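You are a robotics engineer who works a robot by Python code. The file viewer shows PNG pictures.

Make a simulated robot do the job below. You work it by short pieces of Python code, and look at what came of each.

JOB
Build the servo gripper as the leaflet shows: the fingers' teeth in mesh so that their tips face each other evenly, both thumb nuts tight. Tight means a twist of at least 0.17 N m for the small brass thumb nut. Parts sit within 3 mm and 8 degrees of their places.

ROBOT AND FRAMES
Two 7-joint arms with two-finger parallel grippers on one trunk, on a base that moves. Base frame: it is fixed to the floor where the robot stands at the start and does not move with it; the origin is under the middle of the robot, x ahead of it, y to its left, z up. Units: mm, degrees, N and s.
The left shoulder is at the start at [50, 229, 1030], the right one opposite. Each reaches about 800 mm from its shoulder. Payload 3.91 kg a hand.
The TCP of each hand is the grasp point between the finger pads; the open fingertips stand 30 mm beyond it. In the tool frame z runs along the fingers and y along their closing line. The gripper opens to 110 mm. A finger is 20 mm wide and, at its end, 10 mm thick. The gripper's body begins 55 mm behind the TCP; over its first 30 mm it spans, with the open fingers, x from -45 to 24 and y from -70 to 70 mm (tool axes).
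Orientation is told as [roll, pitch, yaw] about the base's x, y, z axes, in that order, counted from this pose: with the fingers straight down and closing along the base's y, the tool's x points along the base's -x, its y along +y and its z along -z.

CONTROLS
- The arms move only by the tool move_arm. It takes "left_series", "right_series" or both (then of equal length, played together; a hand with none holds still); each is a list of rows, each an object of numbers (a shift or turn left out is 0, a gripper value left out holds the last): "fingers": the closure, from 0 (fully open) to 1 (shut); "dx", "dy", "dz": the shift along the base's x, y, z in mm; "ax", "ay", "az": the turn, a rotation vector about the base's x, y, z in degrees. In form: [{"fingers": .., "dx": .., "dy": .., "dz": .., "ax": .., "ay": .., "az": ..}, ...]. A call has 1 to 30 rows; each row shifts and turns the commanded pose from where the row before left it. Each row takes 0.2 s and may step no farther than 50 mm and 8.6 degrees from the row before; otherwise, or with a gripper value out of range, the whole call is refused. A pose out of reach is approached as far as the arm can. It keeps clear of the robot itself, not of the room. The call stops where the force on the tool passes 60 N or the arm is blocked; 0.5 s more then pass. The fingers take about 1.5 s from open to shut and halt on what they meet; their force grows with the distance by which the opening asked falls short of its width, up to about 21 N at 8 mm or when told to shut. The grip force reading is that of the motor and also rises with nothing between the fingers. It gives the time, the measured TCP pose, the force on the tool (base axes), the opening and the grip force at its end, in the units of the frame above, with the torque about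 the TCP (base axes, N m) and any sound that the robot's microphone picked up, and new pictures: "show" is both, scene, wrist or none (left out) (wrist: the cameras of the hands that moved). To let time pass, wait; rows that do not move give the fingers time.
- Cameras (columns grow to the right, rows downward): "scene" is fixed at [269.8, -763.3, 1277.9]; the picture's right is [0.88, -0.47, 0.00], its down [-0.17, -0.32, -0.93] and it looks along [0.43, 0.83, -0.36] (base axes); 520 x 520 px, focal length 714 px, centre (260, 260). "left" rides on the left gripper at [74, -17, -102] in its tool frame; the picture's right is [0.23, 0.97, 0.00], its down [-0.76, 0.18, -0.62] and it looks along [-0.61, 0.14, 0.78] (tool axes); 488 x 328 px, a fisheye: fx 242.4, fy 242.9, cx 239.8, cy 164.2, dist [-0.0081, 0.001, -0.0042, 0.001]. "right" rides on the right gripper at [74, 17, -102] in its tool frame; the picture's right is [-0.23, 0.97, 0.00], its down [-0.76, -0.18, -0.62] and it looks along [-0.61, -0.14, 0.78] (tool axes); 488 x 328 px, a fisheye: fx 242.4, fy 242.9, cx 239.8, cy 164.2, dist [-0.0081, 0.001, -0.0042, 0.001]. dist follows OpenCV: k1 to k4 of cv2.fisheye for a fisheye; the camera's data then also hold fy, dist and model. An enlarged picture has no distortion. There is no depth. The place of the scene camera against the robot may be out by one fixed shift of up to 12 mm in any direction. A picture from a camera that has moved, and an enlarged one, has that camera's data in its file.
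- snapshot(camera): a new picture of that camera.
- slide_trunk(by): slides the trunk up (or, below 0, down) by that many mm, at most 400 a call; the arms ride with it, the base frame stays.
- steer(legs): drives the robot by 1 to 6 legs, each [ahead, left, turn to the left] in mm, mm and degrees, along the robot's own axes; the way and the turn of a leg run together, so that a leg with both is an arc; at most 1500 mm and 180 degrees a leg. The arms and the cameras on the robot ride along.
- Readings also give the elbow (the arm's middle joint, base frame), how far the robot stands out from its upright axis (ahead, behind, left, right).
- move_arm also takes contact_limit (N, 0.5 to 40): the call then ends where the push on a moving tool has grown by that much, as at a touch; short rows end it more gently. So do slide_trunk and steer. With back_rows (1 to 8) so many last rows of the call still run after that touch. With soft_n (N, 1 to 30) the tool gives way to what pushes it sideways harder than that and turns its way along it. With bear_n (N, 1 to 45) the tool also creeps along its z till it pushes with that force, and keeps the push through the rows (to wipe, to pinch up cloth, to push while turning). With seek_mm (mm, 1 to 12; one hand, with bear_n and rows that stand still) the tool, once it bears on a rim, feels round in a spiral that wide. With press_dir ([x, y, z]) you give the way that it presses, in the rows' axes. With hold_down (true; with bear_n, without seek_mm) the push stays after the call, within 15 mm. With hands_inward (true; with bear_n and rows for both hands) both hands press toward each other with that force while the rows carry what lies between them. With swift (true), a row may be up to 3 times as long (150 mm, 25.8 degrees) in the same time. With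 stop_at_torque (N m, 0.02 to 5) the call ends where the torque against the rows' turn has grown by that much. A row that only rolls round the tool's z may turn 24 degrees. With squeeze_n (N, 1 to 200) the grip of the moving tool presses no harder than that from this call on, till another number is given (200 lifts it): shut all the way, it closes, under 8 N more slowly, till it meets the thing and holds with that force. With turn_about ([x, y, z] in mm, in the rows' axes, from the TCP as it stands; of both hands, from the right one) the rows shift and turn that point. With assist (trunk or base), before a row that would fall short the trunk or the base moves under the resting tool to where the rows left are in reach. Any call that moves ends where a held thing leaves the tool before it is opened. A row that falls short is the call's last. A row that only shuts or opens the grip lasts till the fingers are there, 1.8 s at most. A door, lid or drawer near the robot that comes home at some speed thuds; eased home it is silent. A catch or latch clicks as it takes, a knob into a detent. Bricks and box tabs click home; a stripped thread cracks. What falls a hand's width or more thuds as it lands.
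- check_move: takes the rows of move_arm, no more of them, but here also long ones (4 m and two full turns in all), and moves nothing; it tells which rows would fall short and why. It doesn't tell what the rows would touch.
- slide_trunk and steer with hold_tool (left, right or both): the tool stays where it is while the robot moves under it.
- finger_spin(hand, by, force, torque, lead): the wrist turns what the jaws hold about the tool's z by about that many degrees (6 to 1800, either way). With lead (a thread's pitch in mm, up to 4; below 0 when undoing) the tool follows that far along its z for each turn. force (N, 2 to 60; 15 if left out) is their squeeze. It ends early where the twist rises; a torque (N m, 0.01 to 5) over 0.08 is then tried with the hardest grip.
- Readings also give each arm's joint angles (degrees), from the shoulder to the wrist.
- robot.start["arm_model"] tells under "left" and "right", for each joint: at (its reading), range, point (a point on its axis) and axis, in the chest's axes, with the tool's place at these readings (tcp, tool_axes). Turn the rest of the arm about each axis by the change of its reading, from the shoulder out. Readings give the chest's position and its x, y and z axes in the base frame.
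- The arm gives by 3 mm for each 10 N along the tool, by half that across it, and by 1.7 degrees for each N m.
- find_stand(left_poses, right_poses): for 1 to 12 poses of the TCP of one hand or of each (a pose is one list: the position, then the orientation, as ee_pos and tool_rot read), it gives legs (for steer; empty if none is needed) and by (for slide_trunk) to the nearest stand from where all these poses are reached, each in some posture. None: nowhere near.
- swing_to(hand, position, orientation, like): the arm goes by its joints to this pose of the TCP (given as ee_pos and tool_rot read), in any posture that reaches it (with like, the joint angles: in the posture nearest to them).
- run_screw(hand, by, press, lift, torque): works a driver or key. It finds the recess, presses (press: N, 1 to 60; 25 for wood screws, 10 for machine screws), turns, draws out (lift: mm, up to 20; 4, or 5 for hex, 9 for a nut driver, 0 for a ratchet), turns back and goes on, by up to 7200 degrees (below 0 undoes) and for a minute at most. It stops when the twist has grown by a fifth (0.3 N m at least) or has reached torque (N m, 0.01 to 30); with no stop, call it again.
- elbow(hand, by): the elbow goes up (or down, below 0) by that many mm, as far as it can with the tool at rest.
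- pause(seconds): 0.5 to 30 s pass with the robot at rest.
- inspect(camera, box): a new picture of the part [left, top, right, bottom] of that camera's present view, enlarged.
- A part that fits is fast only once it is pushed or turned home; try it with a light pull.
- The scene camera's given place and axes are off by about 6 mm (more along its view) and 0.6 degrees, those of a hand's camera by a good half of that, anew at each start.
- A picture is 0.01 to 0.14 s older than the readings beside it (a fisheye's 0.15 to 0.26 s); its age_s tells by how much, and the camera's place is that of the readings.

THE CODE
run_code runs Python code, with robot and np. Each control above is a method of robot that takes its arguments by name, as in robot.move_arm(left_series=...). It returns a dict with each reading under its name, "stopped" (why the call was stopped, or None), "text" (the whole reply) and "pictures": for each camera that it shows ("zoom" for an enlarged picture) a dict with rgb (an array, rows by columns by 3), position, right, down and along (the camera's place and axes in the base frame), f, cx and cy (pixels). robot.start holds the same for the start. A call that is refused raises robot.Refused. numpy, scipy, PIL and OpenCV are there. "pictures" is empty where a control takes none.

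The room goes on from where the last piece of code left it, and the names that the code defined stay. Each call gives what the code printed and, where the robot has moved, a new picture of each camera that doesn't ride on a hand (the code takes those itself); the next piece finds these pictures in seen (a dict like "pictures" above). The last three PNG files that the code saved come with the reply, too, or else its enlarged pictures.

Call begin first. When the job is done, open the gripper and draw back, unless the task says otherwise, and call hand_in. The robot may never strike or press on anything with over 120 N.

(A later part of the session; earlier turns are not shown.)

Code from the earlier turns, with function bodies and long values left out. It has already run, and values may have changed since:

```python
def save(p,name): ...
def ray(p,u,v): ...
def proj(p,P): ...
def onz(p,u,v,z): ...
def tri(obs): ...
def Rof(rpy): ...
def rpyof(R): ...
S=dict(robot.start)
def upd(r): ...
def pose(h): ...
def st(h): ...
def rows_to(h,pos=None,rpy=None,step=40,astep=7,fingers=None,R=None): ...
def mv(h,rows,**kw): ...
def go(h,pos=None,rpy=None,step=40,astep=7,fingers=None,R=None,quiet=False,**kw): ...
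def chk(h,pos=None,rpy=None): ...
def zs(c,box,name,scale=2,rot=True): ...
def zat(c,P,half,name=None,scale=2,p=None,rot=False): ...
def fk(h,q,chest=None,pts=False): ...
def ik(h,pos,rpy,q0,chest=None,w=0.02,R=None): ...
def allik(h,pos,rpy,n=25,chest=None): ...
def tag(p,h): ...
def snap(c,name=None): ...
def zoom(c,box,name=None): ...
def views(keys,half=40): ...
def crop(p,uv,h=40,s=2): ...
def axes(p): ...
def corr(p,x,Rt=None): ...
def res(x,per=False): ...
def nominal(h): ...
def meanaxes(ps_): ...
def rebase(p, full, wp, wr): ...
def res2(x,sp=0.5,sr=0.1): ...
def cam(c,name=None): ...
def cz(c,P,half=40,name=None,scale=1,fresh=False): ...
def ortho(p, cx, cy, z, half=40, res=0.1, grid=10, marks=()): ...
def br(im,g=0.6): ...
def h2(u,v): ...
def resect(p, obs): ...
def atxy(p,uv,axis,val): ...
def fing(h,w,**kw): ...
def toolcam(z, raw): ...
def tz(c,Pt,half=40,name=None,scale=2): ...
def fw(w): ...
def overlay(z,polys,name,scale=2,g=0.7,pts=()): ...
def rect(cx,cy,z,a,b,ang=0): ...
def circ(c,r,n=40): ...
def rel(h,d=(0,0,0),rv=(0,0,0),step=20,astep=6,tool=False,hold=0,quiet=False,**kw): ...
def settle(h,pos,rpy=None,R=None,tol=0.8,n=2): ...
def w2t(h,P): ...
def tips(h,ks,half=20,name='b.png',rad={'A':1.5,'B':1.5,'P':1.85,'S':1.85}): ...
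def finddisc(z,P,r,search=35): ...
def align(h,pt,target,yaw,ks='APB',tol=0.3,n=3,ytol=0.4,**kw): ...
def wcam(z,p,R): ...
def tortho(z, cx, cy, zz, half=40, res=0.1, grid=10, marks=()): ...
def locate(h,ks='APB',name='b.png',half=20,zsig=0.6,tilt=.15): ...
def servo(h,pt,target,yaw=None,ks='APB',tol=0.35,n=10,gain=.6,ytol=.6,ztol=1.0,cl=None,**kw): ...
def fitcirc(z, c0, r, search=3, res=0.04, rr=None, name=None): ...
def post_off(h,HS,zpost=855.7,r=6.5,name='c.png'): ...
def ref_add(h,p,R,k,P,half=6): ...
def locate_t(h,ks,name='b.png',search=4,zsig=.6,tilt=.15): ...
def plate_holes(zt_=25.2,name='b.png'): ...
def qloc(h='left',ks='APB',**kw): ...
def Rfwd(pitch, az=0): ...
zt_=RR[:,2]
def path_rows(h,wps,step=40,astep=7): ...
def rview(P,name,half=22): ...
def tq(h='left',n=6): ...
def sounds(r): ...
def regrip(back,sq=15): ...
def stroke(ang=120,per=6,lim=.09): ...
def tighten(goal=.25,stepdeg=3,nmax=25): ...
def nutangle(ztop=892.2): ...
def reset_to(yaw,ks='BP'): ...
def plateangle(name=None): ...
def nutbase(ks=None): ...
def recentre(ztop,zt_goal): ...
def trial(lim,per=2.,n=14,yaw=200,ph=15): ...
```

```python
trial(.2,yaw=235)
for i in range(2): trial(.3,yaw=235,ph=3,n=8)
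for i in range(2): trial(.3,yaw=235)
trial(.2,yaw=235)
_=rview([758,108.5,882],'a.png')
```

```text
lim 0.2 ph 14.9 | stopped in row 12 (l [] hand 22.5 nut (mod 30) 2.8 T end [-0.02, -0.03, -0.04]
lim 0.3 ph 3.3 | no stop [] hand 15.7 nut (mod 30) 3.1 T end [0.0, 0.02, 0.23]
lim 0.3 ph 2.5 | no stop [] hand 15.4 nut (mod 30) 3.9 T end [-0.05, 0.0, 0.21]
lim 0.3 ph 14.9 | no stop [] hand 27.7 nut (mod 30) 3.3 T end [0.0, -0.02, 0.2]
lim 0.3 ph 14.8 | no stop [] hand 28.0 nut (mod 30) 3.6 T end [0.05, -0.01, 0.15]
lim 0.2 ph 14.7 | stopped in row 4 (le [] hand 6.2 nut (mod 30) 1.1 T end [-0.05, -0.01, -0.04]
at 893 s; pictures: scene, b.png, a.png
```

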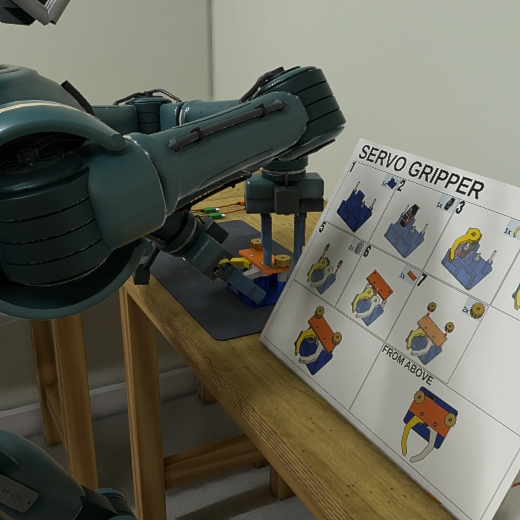

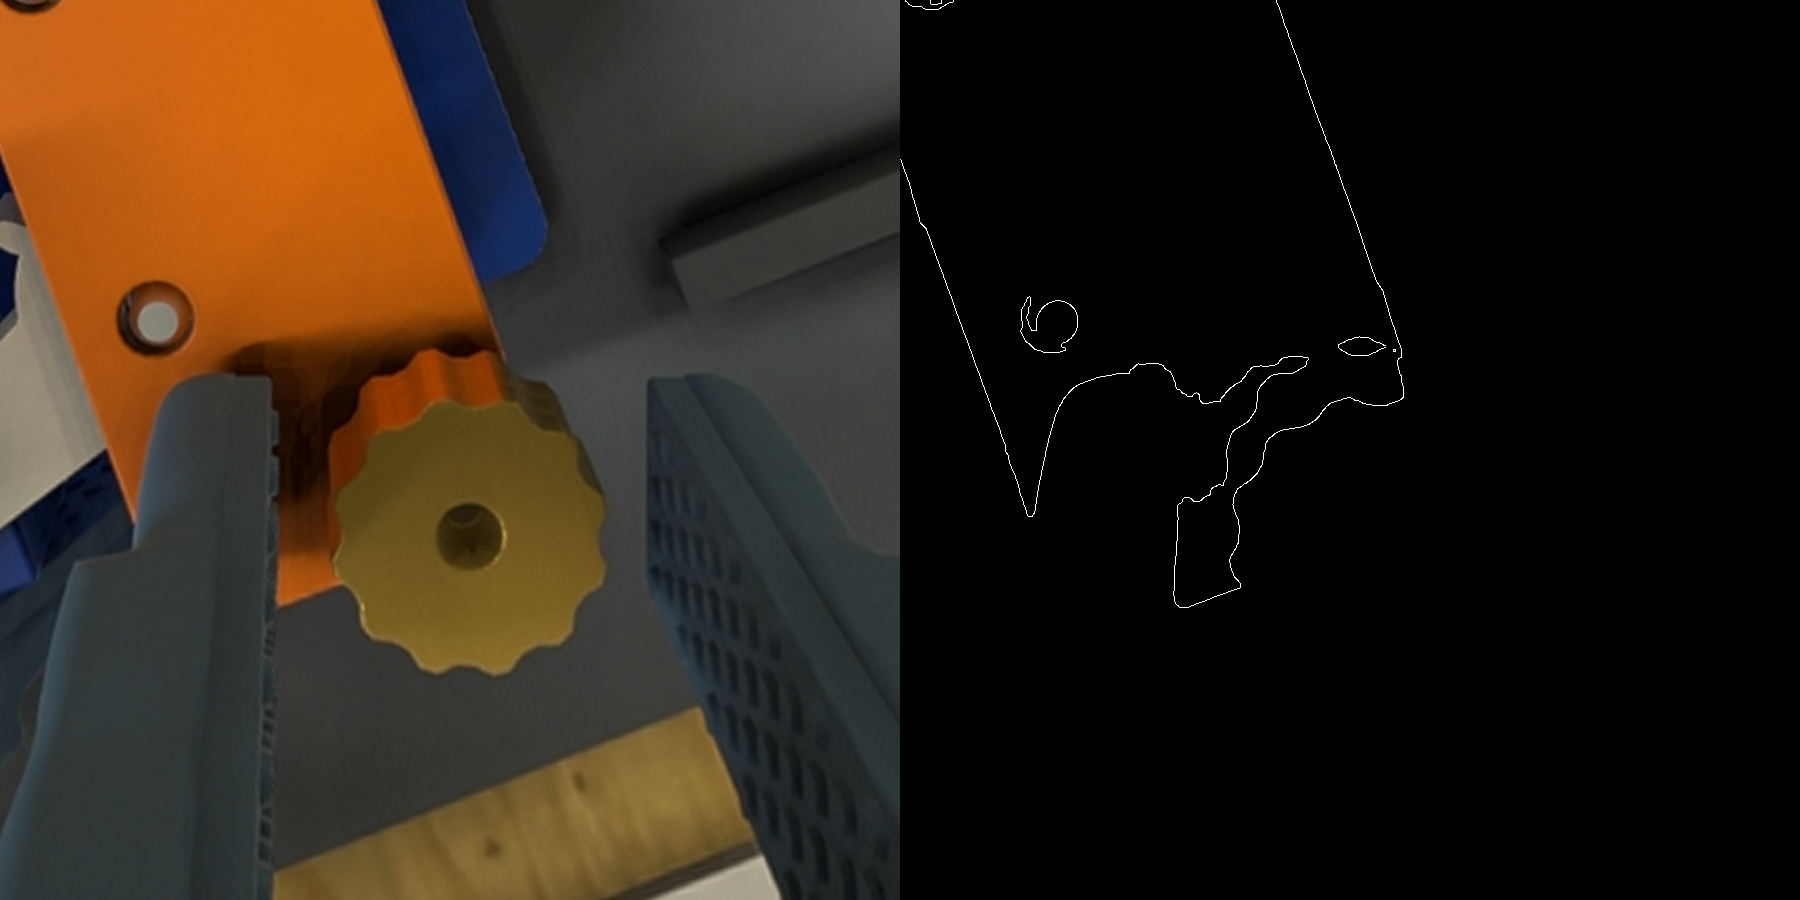

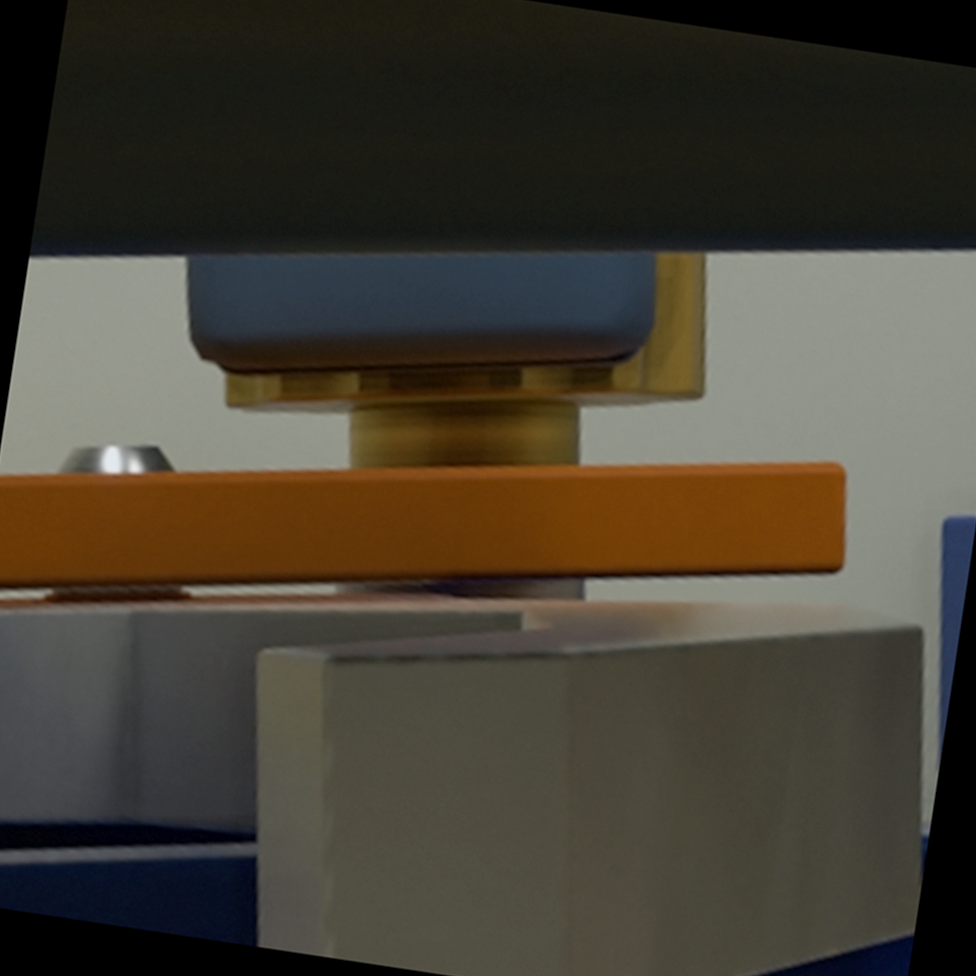

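```python
pB=pose('left')[0]
rel('left',[0,0,22],step=5)
go('left',[pB[0]+1.6,pB[1]+82.7,937],[0,0,200],step=15,fingers=fw(38)); upd(robot.pause(seconds=.7))
zc=pose('left')[0][2]; c,r_,_=fitcirc(tz('left',[0,0,zc-892.3],40),[0,0,zc-892.3],3.15,search=5,name='c.png'); print(c,r_)
rel('left',[c[0],c[1]-.2,zc-914.5],tool=True,step=2,contact_limit=4,hold=2)
print(recentre(892.3,914.3)); upd(robot.pause(seconds=.5)); print(recentre(892.3,914.3))
trial(.2,yaw=200)
for i in range(2): trial(.3,yaw=200,ph=3,n=8)
trial(.2,yaw=200)
_=rview([759.5,191,882],'a.png')
```

```text
left t 894.9 pos [758.2, 107.7, 935.4] rot [0.2, -0.1, -112.2] F [0.4, 0.7, 0.4] T [0.03, 0.03, 0.0] w 34.0 gf 0.0 stop None
left t 896.8 pos [758.7, 190.8, 936.2] rot [-0.3, 0.1, -160.2] F [0.2, -0.7, -1.0] T [0.0, 0.01, -0.02] w 37.8 gf 0.0 stop None
[-0.45  0.95 44.2 ] 3.15
left t 900.4 pos [759.6, 189.2, 915.9] rot [-0.3, 0.1, -160.1] F [0.4, -0.6, -0.5] T [0.03, -0.02, 0.0] w 37.8 gf 0.1 stop None
[ 0.15  0.49 23.6 ]
[-0.11  0.65 23.  ]
lim 0.2 ph 15.8 | stopped in row 3 (le [] hand 4.6 nut (mod 30) 1.4 T end [-0.01, 0.02, 0.0]
lim 0.3 ph 2.8 | no stop [] hand 15.5 nut (mod 30) 1.3 T end [0.0, 0.0, 0.19]
lim 0.3 ph 3.0 | no stop [] hand 15.5 nut (mod 30) 0.7 T end [-0.01, 0.05, 0.14]
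lim 0.2 ph 15.0 | stopped in row 4 (le [] hand 7.1 nut (mod 30) 0.4 T end [0.0, 0.01, -0.09]
at 930 s; pictures: scene, c.png, b.png, a.png
```

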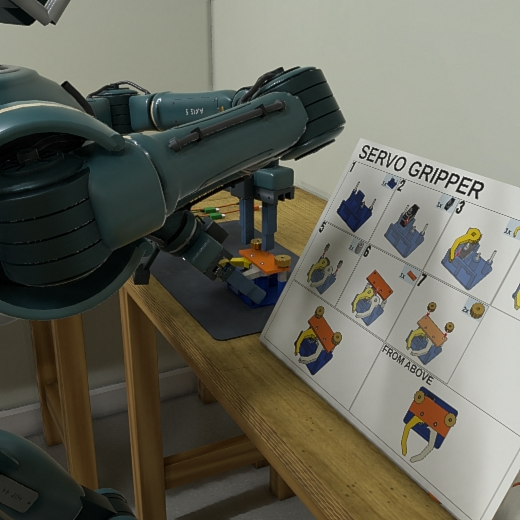

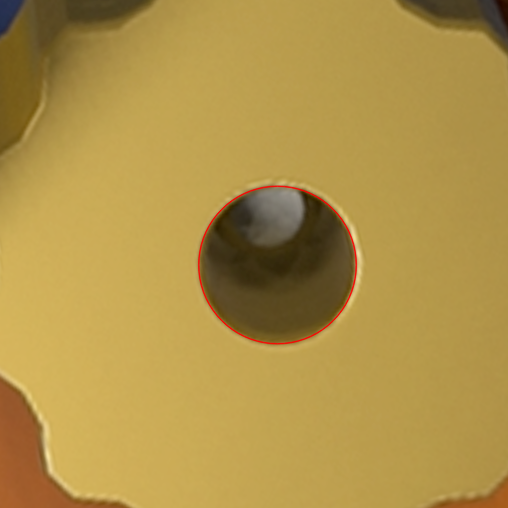

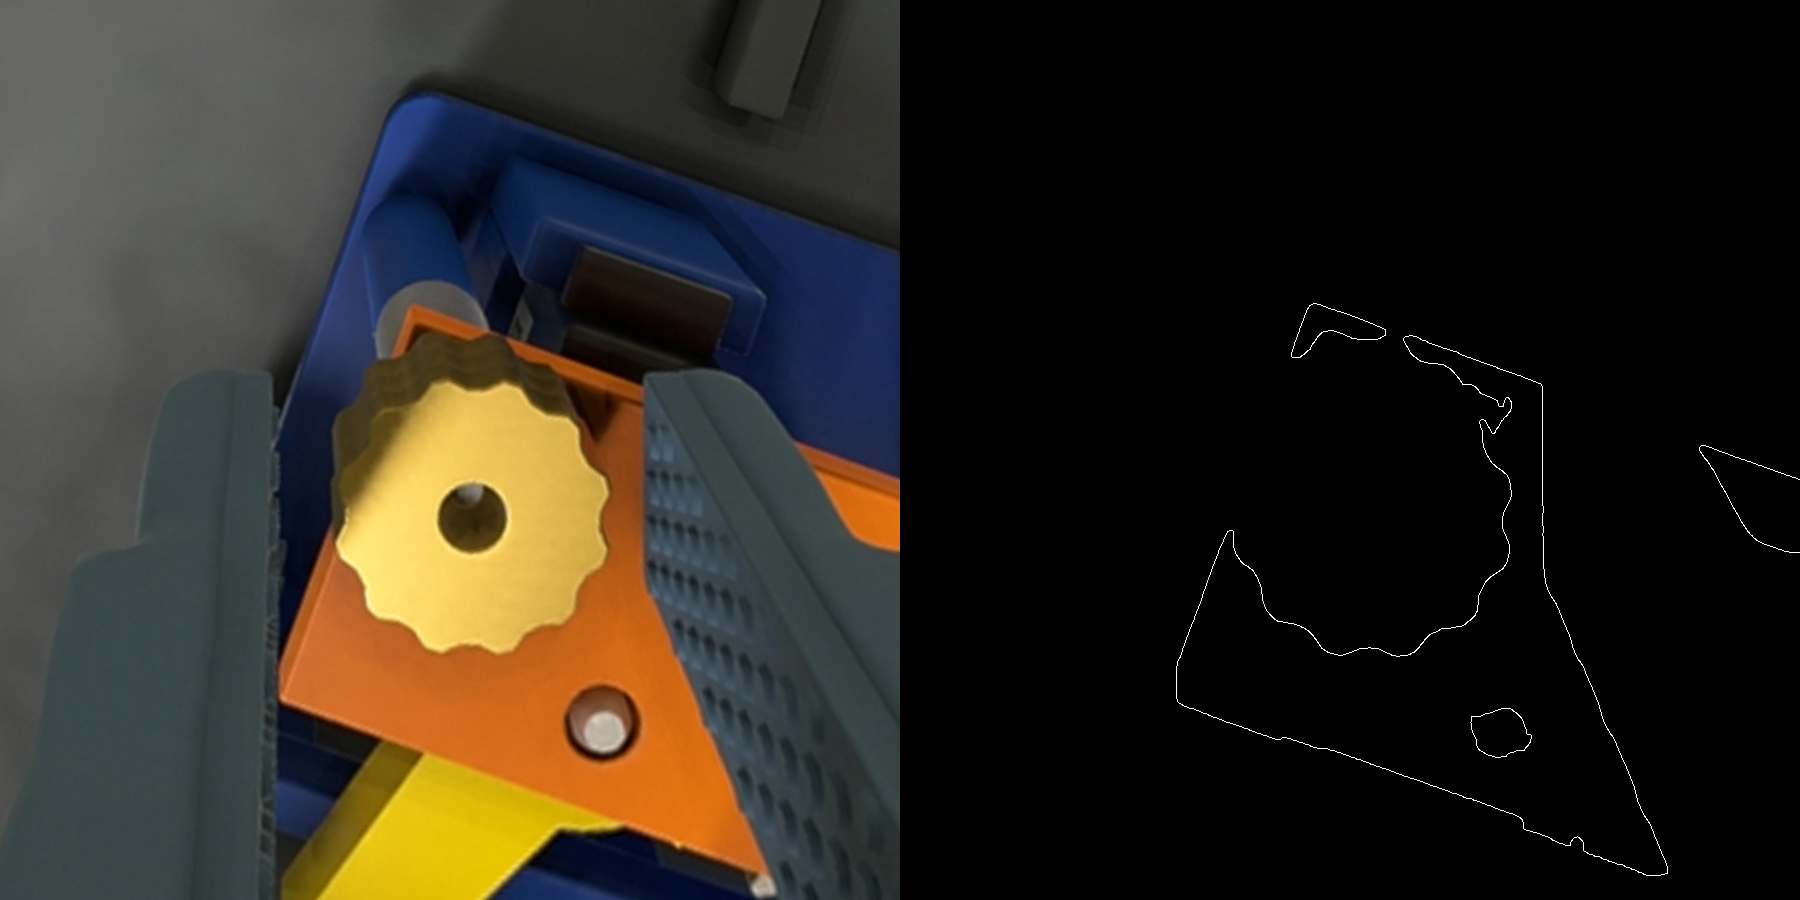

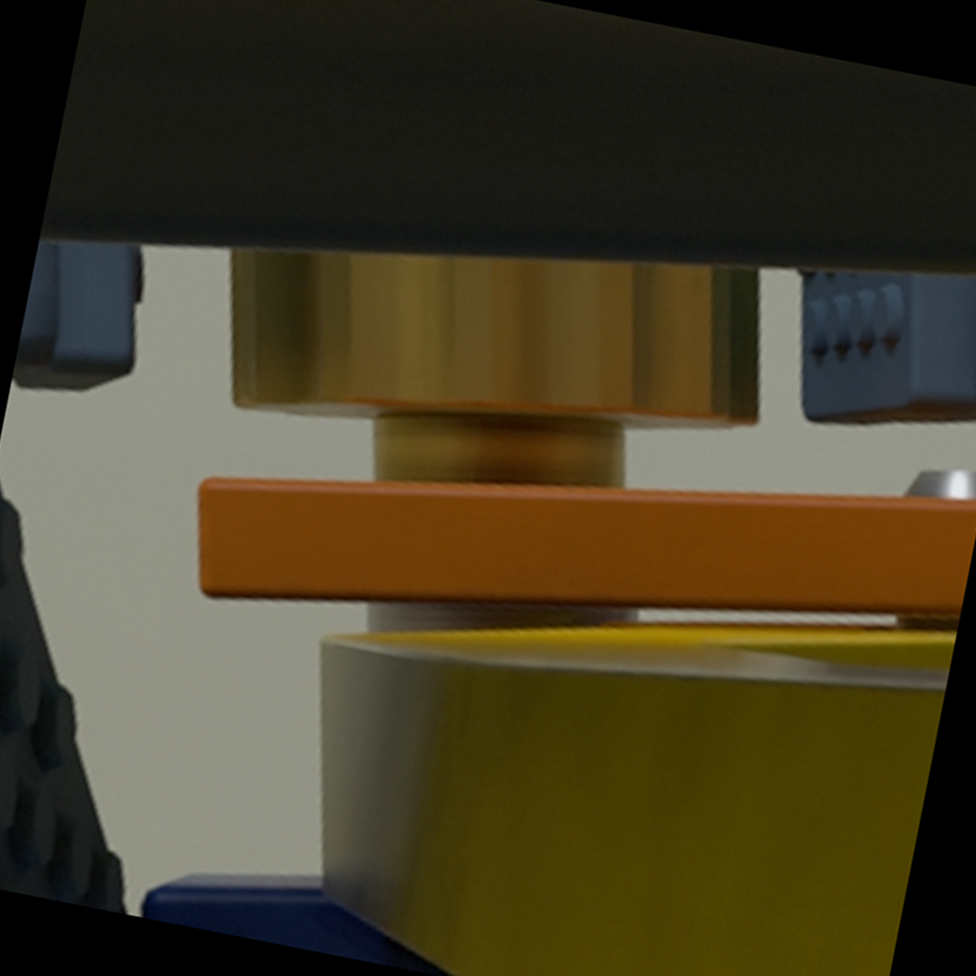

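```python
rel('left',[0,0,22],step=5); rel('left',[10,20,45],step=15); mv('left',[{'fingers':0}])
rel('right',[-0.5,-24.5,0],step=2,contact_limit=8,hold=2)
mv('right',[{'fingers':fw(100)}]); mv('right',[{'fingers':0}]); upd(robot.pause(seconds=.5)); st('right')
rel('right',-60*zt_,step=4,contact_limit=4)
cam('right','a.png')
if not S['stopped']:
    go('right',[650,126,970],[0,-46,-1],step=15)
    go('right',[660,20,1090],[0,-25,0],step=25,astep=4)
    go('right',[630,-90,1180],[0,-10,0],step=25,astep=4)
```

```text
left t 931.0 pos [758.7, 190.2, 937.3] rot [-0.1, -0.1, -162.5] F [-0.1, 0.0, 0.7] T [0.02, 0.03, 0.0] w 34.2 gf 0.0 stop None
left t 932.3 pos [768.5, 209.3, 983.6] rot [-0.1, -0.1, -162.5] F [-1.0, -0.8, 0.1] T [0.0, -0.02, 0.02] w 34.2 gf 0.0 stop None
right t 936.8 pos [696.2, 126.5, 858.0] rot [-0.1, -46.1, -1.4] F [-0.7, 1.6, -0.1] T [0.0, -0.02, 0.05] w 91.9 gf 14.8 stop None
right t 938.6 pos [696.1, 126.5, 858.1] rot [-0.2, -46.2, -1.6] F [0.7, -0.7, -0.2] T [0.0, -0.03, 0.01] w 109.9 gf 0.1 stop None
right t 942.0 pos [653.9, 128.1, 902.2] rot [-0.1, -46.2, -1.7] F [0.8, 0.2, 0.3] T [0.01, -0.02, 0.02] w 109.9 gf 0.0 stop None
right t 943.5 pos [649.9, 125.5, 969.2] rot [-0.1, -46.0, -1.1] F [0.3, -0.1, -0.5] T [0.01, 0.0, -0.01] w 109.9 gf 0.0 stop None
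right t 945.4 pos [660.7, 19.8, 1091.9] rot [0.2, -24.8, 0.2] F [-0.5, 0.2, 0.2] T [-0.01, 0.02, 0.03] w 109.9 gf 0.0 stop None
right t 947.1 pos [629.9, -88.4, 1177.8] rot [0.1, -10.1, 0.1] F [0.0, 0.6, 0.0] T [0.01, 0.03, -0.01] w 109.9 gf 0.1 stop None
at 947 s; pictures: scene, a.png
```

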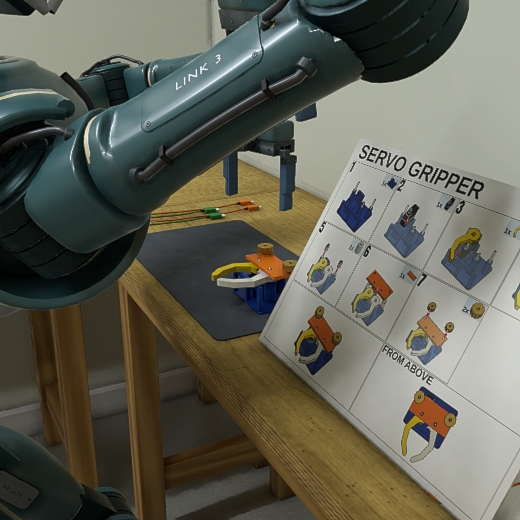

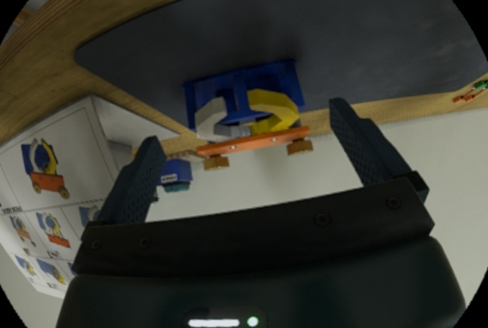

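```python
OFF=np.array([1.2,1.5,0])
go('left',[725,125,985],[0,0,179],step=20); upd(robot.pause(seconds=1))
p,R=locate('left','PS',name=None)
z=wcam(tz('left',(np.array([716,123,872])-p)@R,72),p,R)
save(ortho(z,715,123,872.2,70,.14),'a.png')
go('left',[700,300,1060],[0,0,150],step=25); go('left',[660,360,1080],[0,0,90],step=25); upd(robot.pause(seconds=1))
_=cz('scene',[725,123,865],55,'c.png',2)
cam('right','b.png'); st('left'); st('right')
```

```text
left t 948.4 pos [724.6, 124.2, 986.7] rot [0.2, -0.2, 178.8] F [-0.2, 0.5, -1.0] T [0.0, 0.0, -0.02] w 110.0 gf 0.1 stop None
located [723.6  122.6  986.51] [  0.29  -0.2  179.49] d [0.2  0.   0.01] res px [ 0.2 -0.6 -0.2  0.6]
left t 951.5 pos [701.7, 301.9, 1059.4] rot [0.0, 0.1, 150.1] F [-0.9, -0.8, -0.5] T [0.03, 0.01, 0.01] w 110.0 gf 0.1 stop None
left t 953.8 pos [659.7, 359.4, 1079.2] rot [-0.1, 0.1, 89.9] F [0.6, -0.2, 0.1] T [-0.04, -0.02, -0.04] w 110.0 gf 0.2 stop None
left t 954.8 pos [659.6, 359.9, 1079.4] rot [0.0, 0.1, 90.1] F [0.0, 0.2, -0.4] T [-0.03, 0.01, -0.03] w 110.0 gf 0.1 stop None
right t 954.8 pos [629.6, -88.1, 1177.5] rot [0.0, -10.1, 0.1] F [0.3, 0.6, 0.9] T [-0.01, 0.01, 0.01] w 109.9 gf 0.0 stop None
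at 955 s; pictures: scene, a.png, c.png, b.png
```

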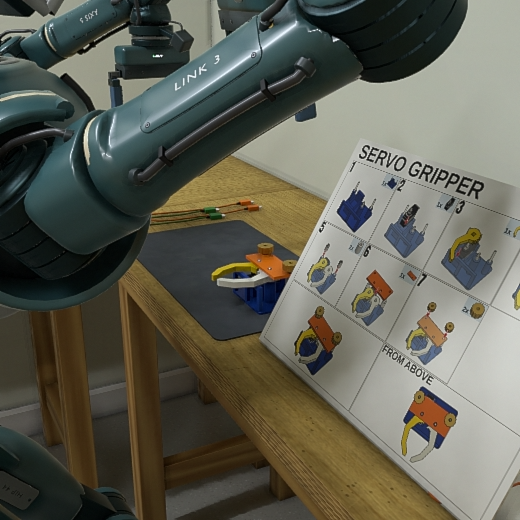

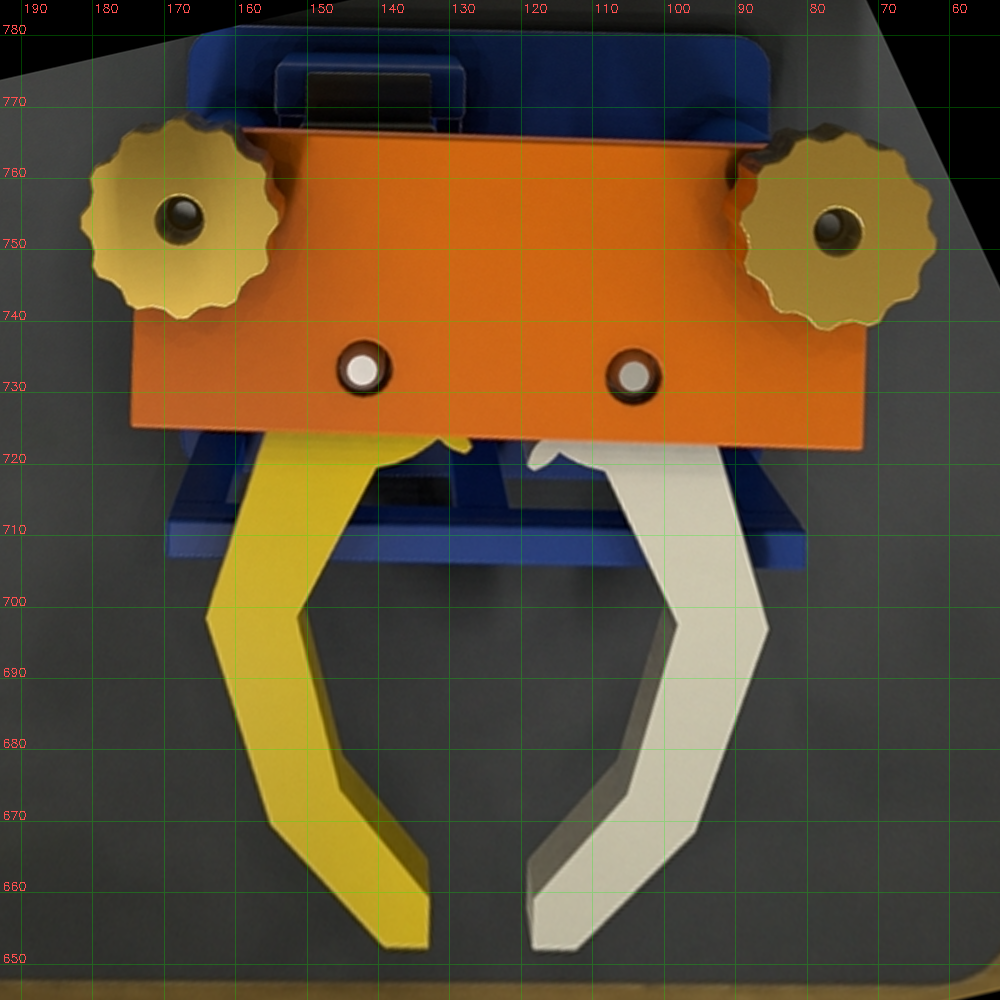

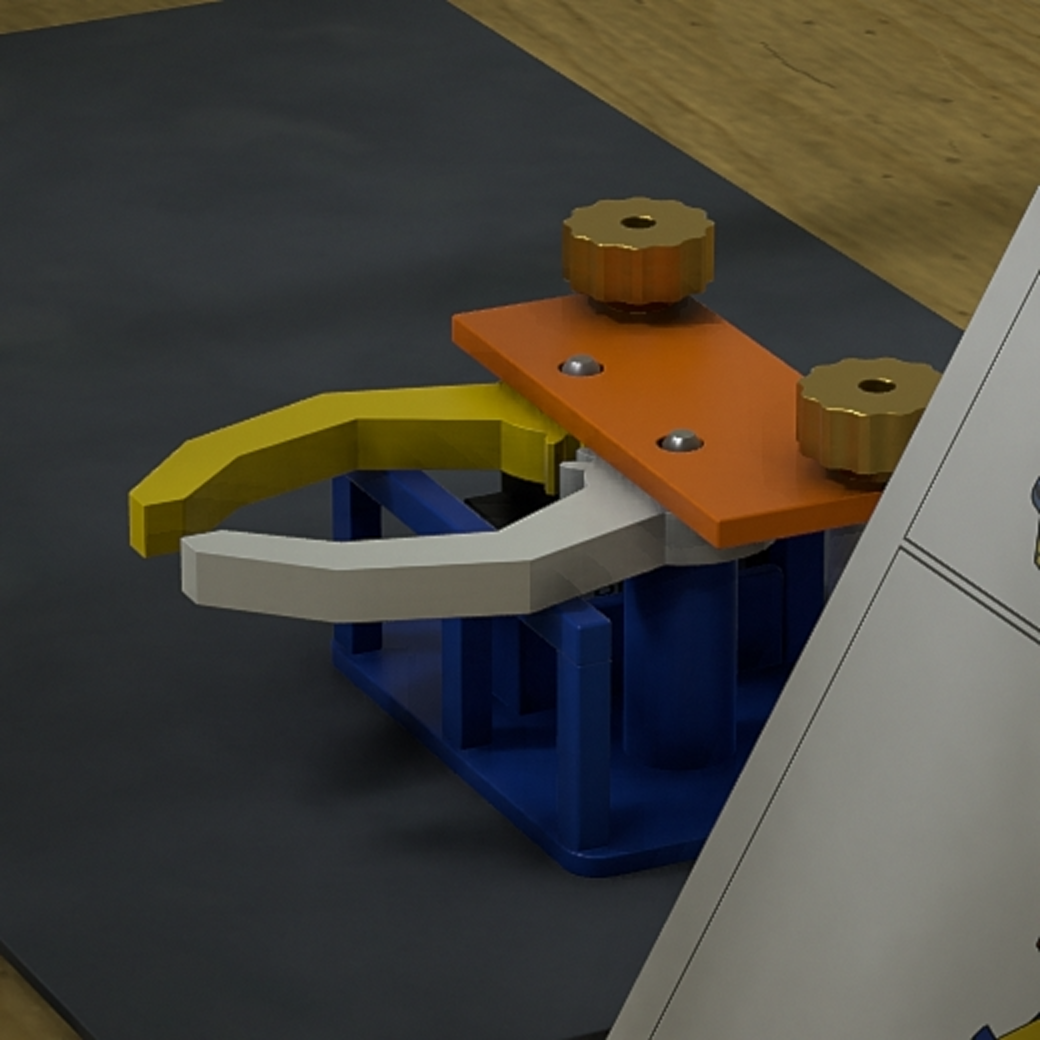

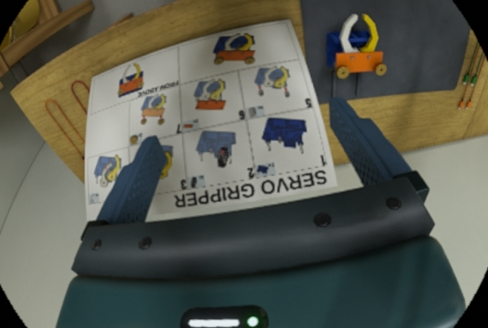

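Request:
hand_in()

```text
Handed in.
```

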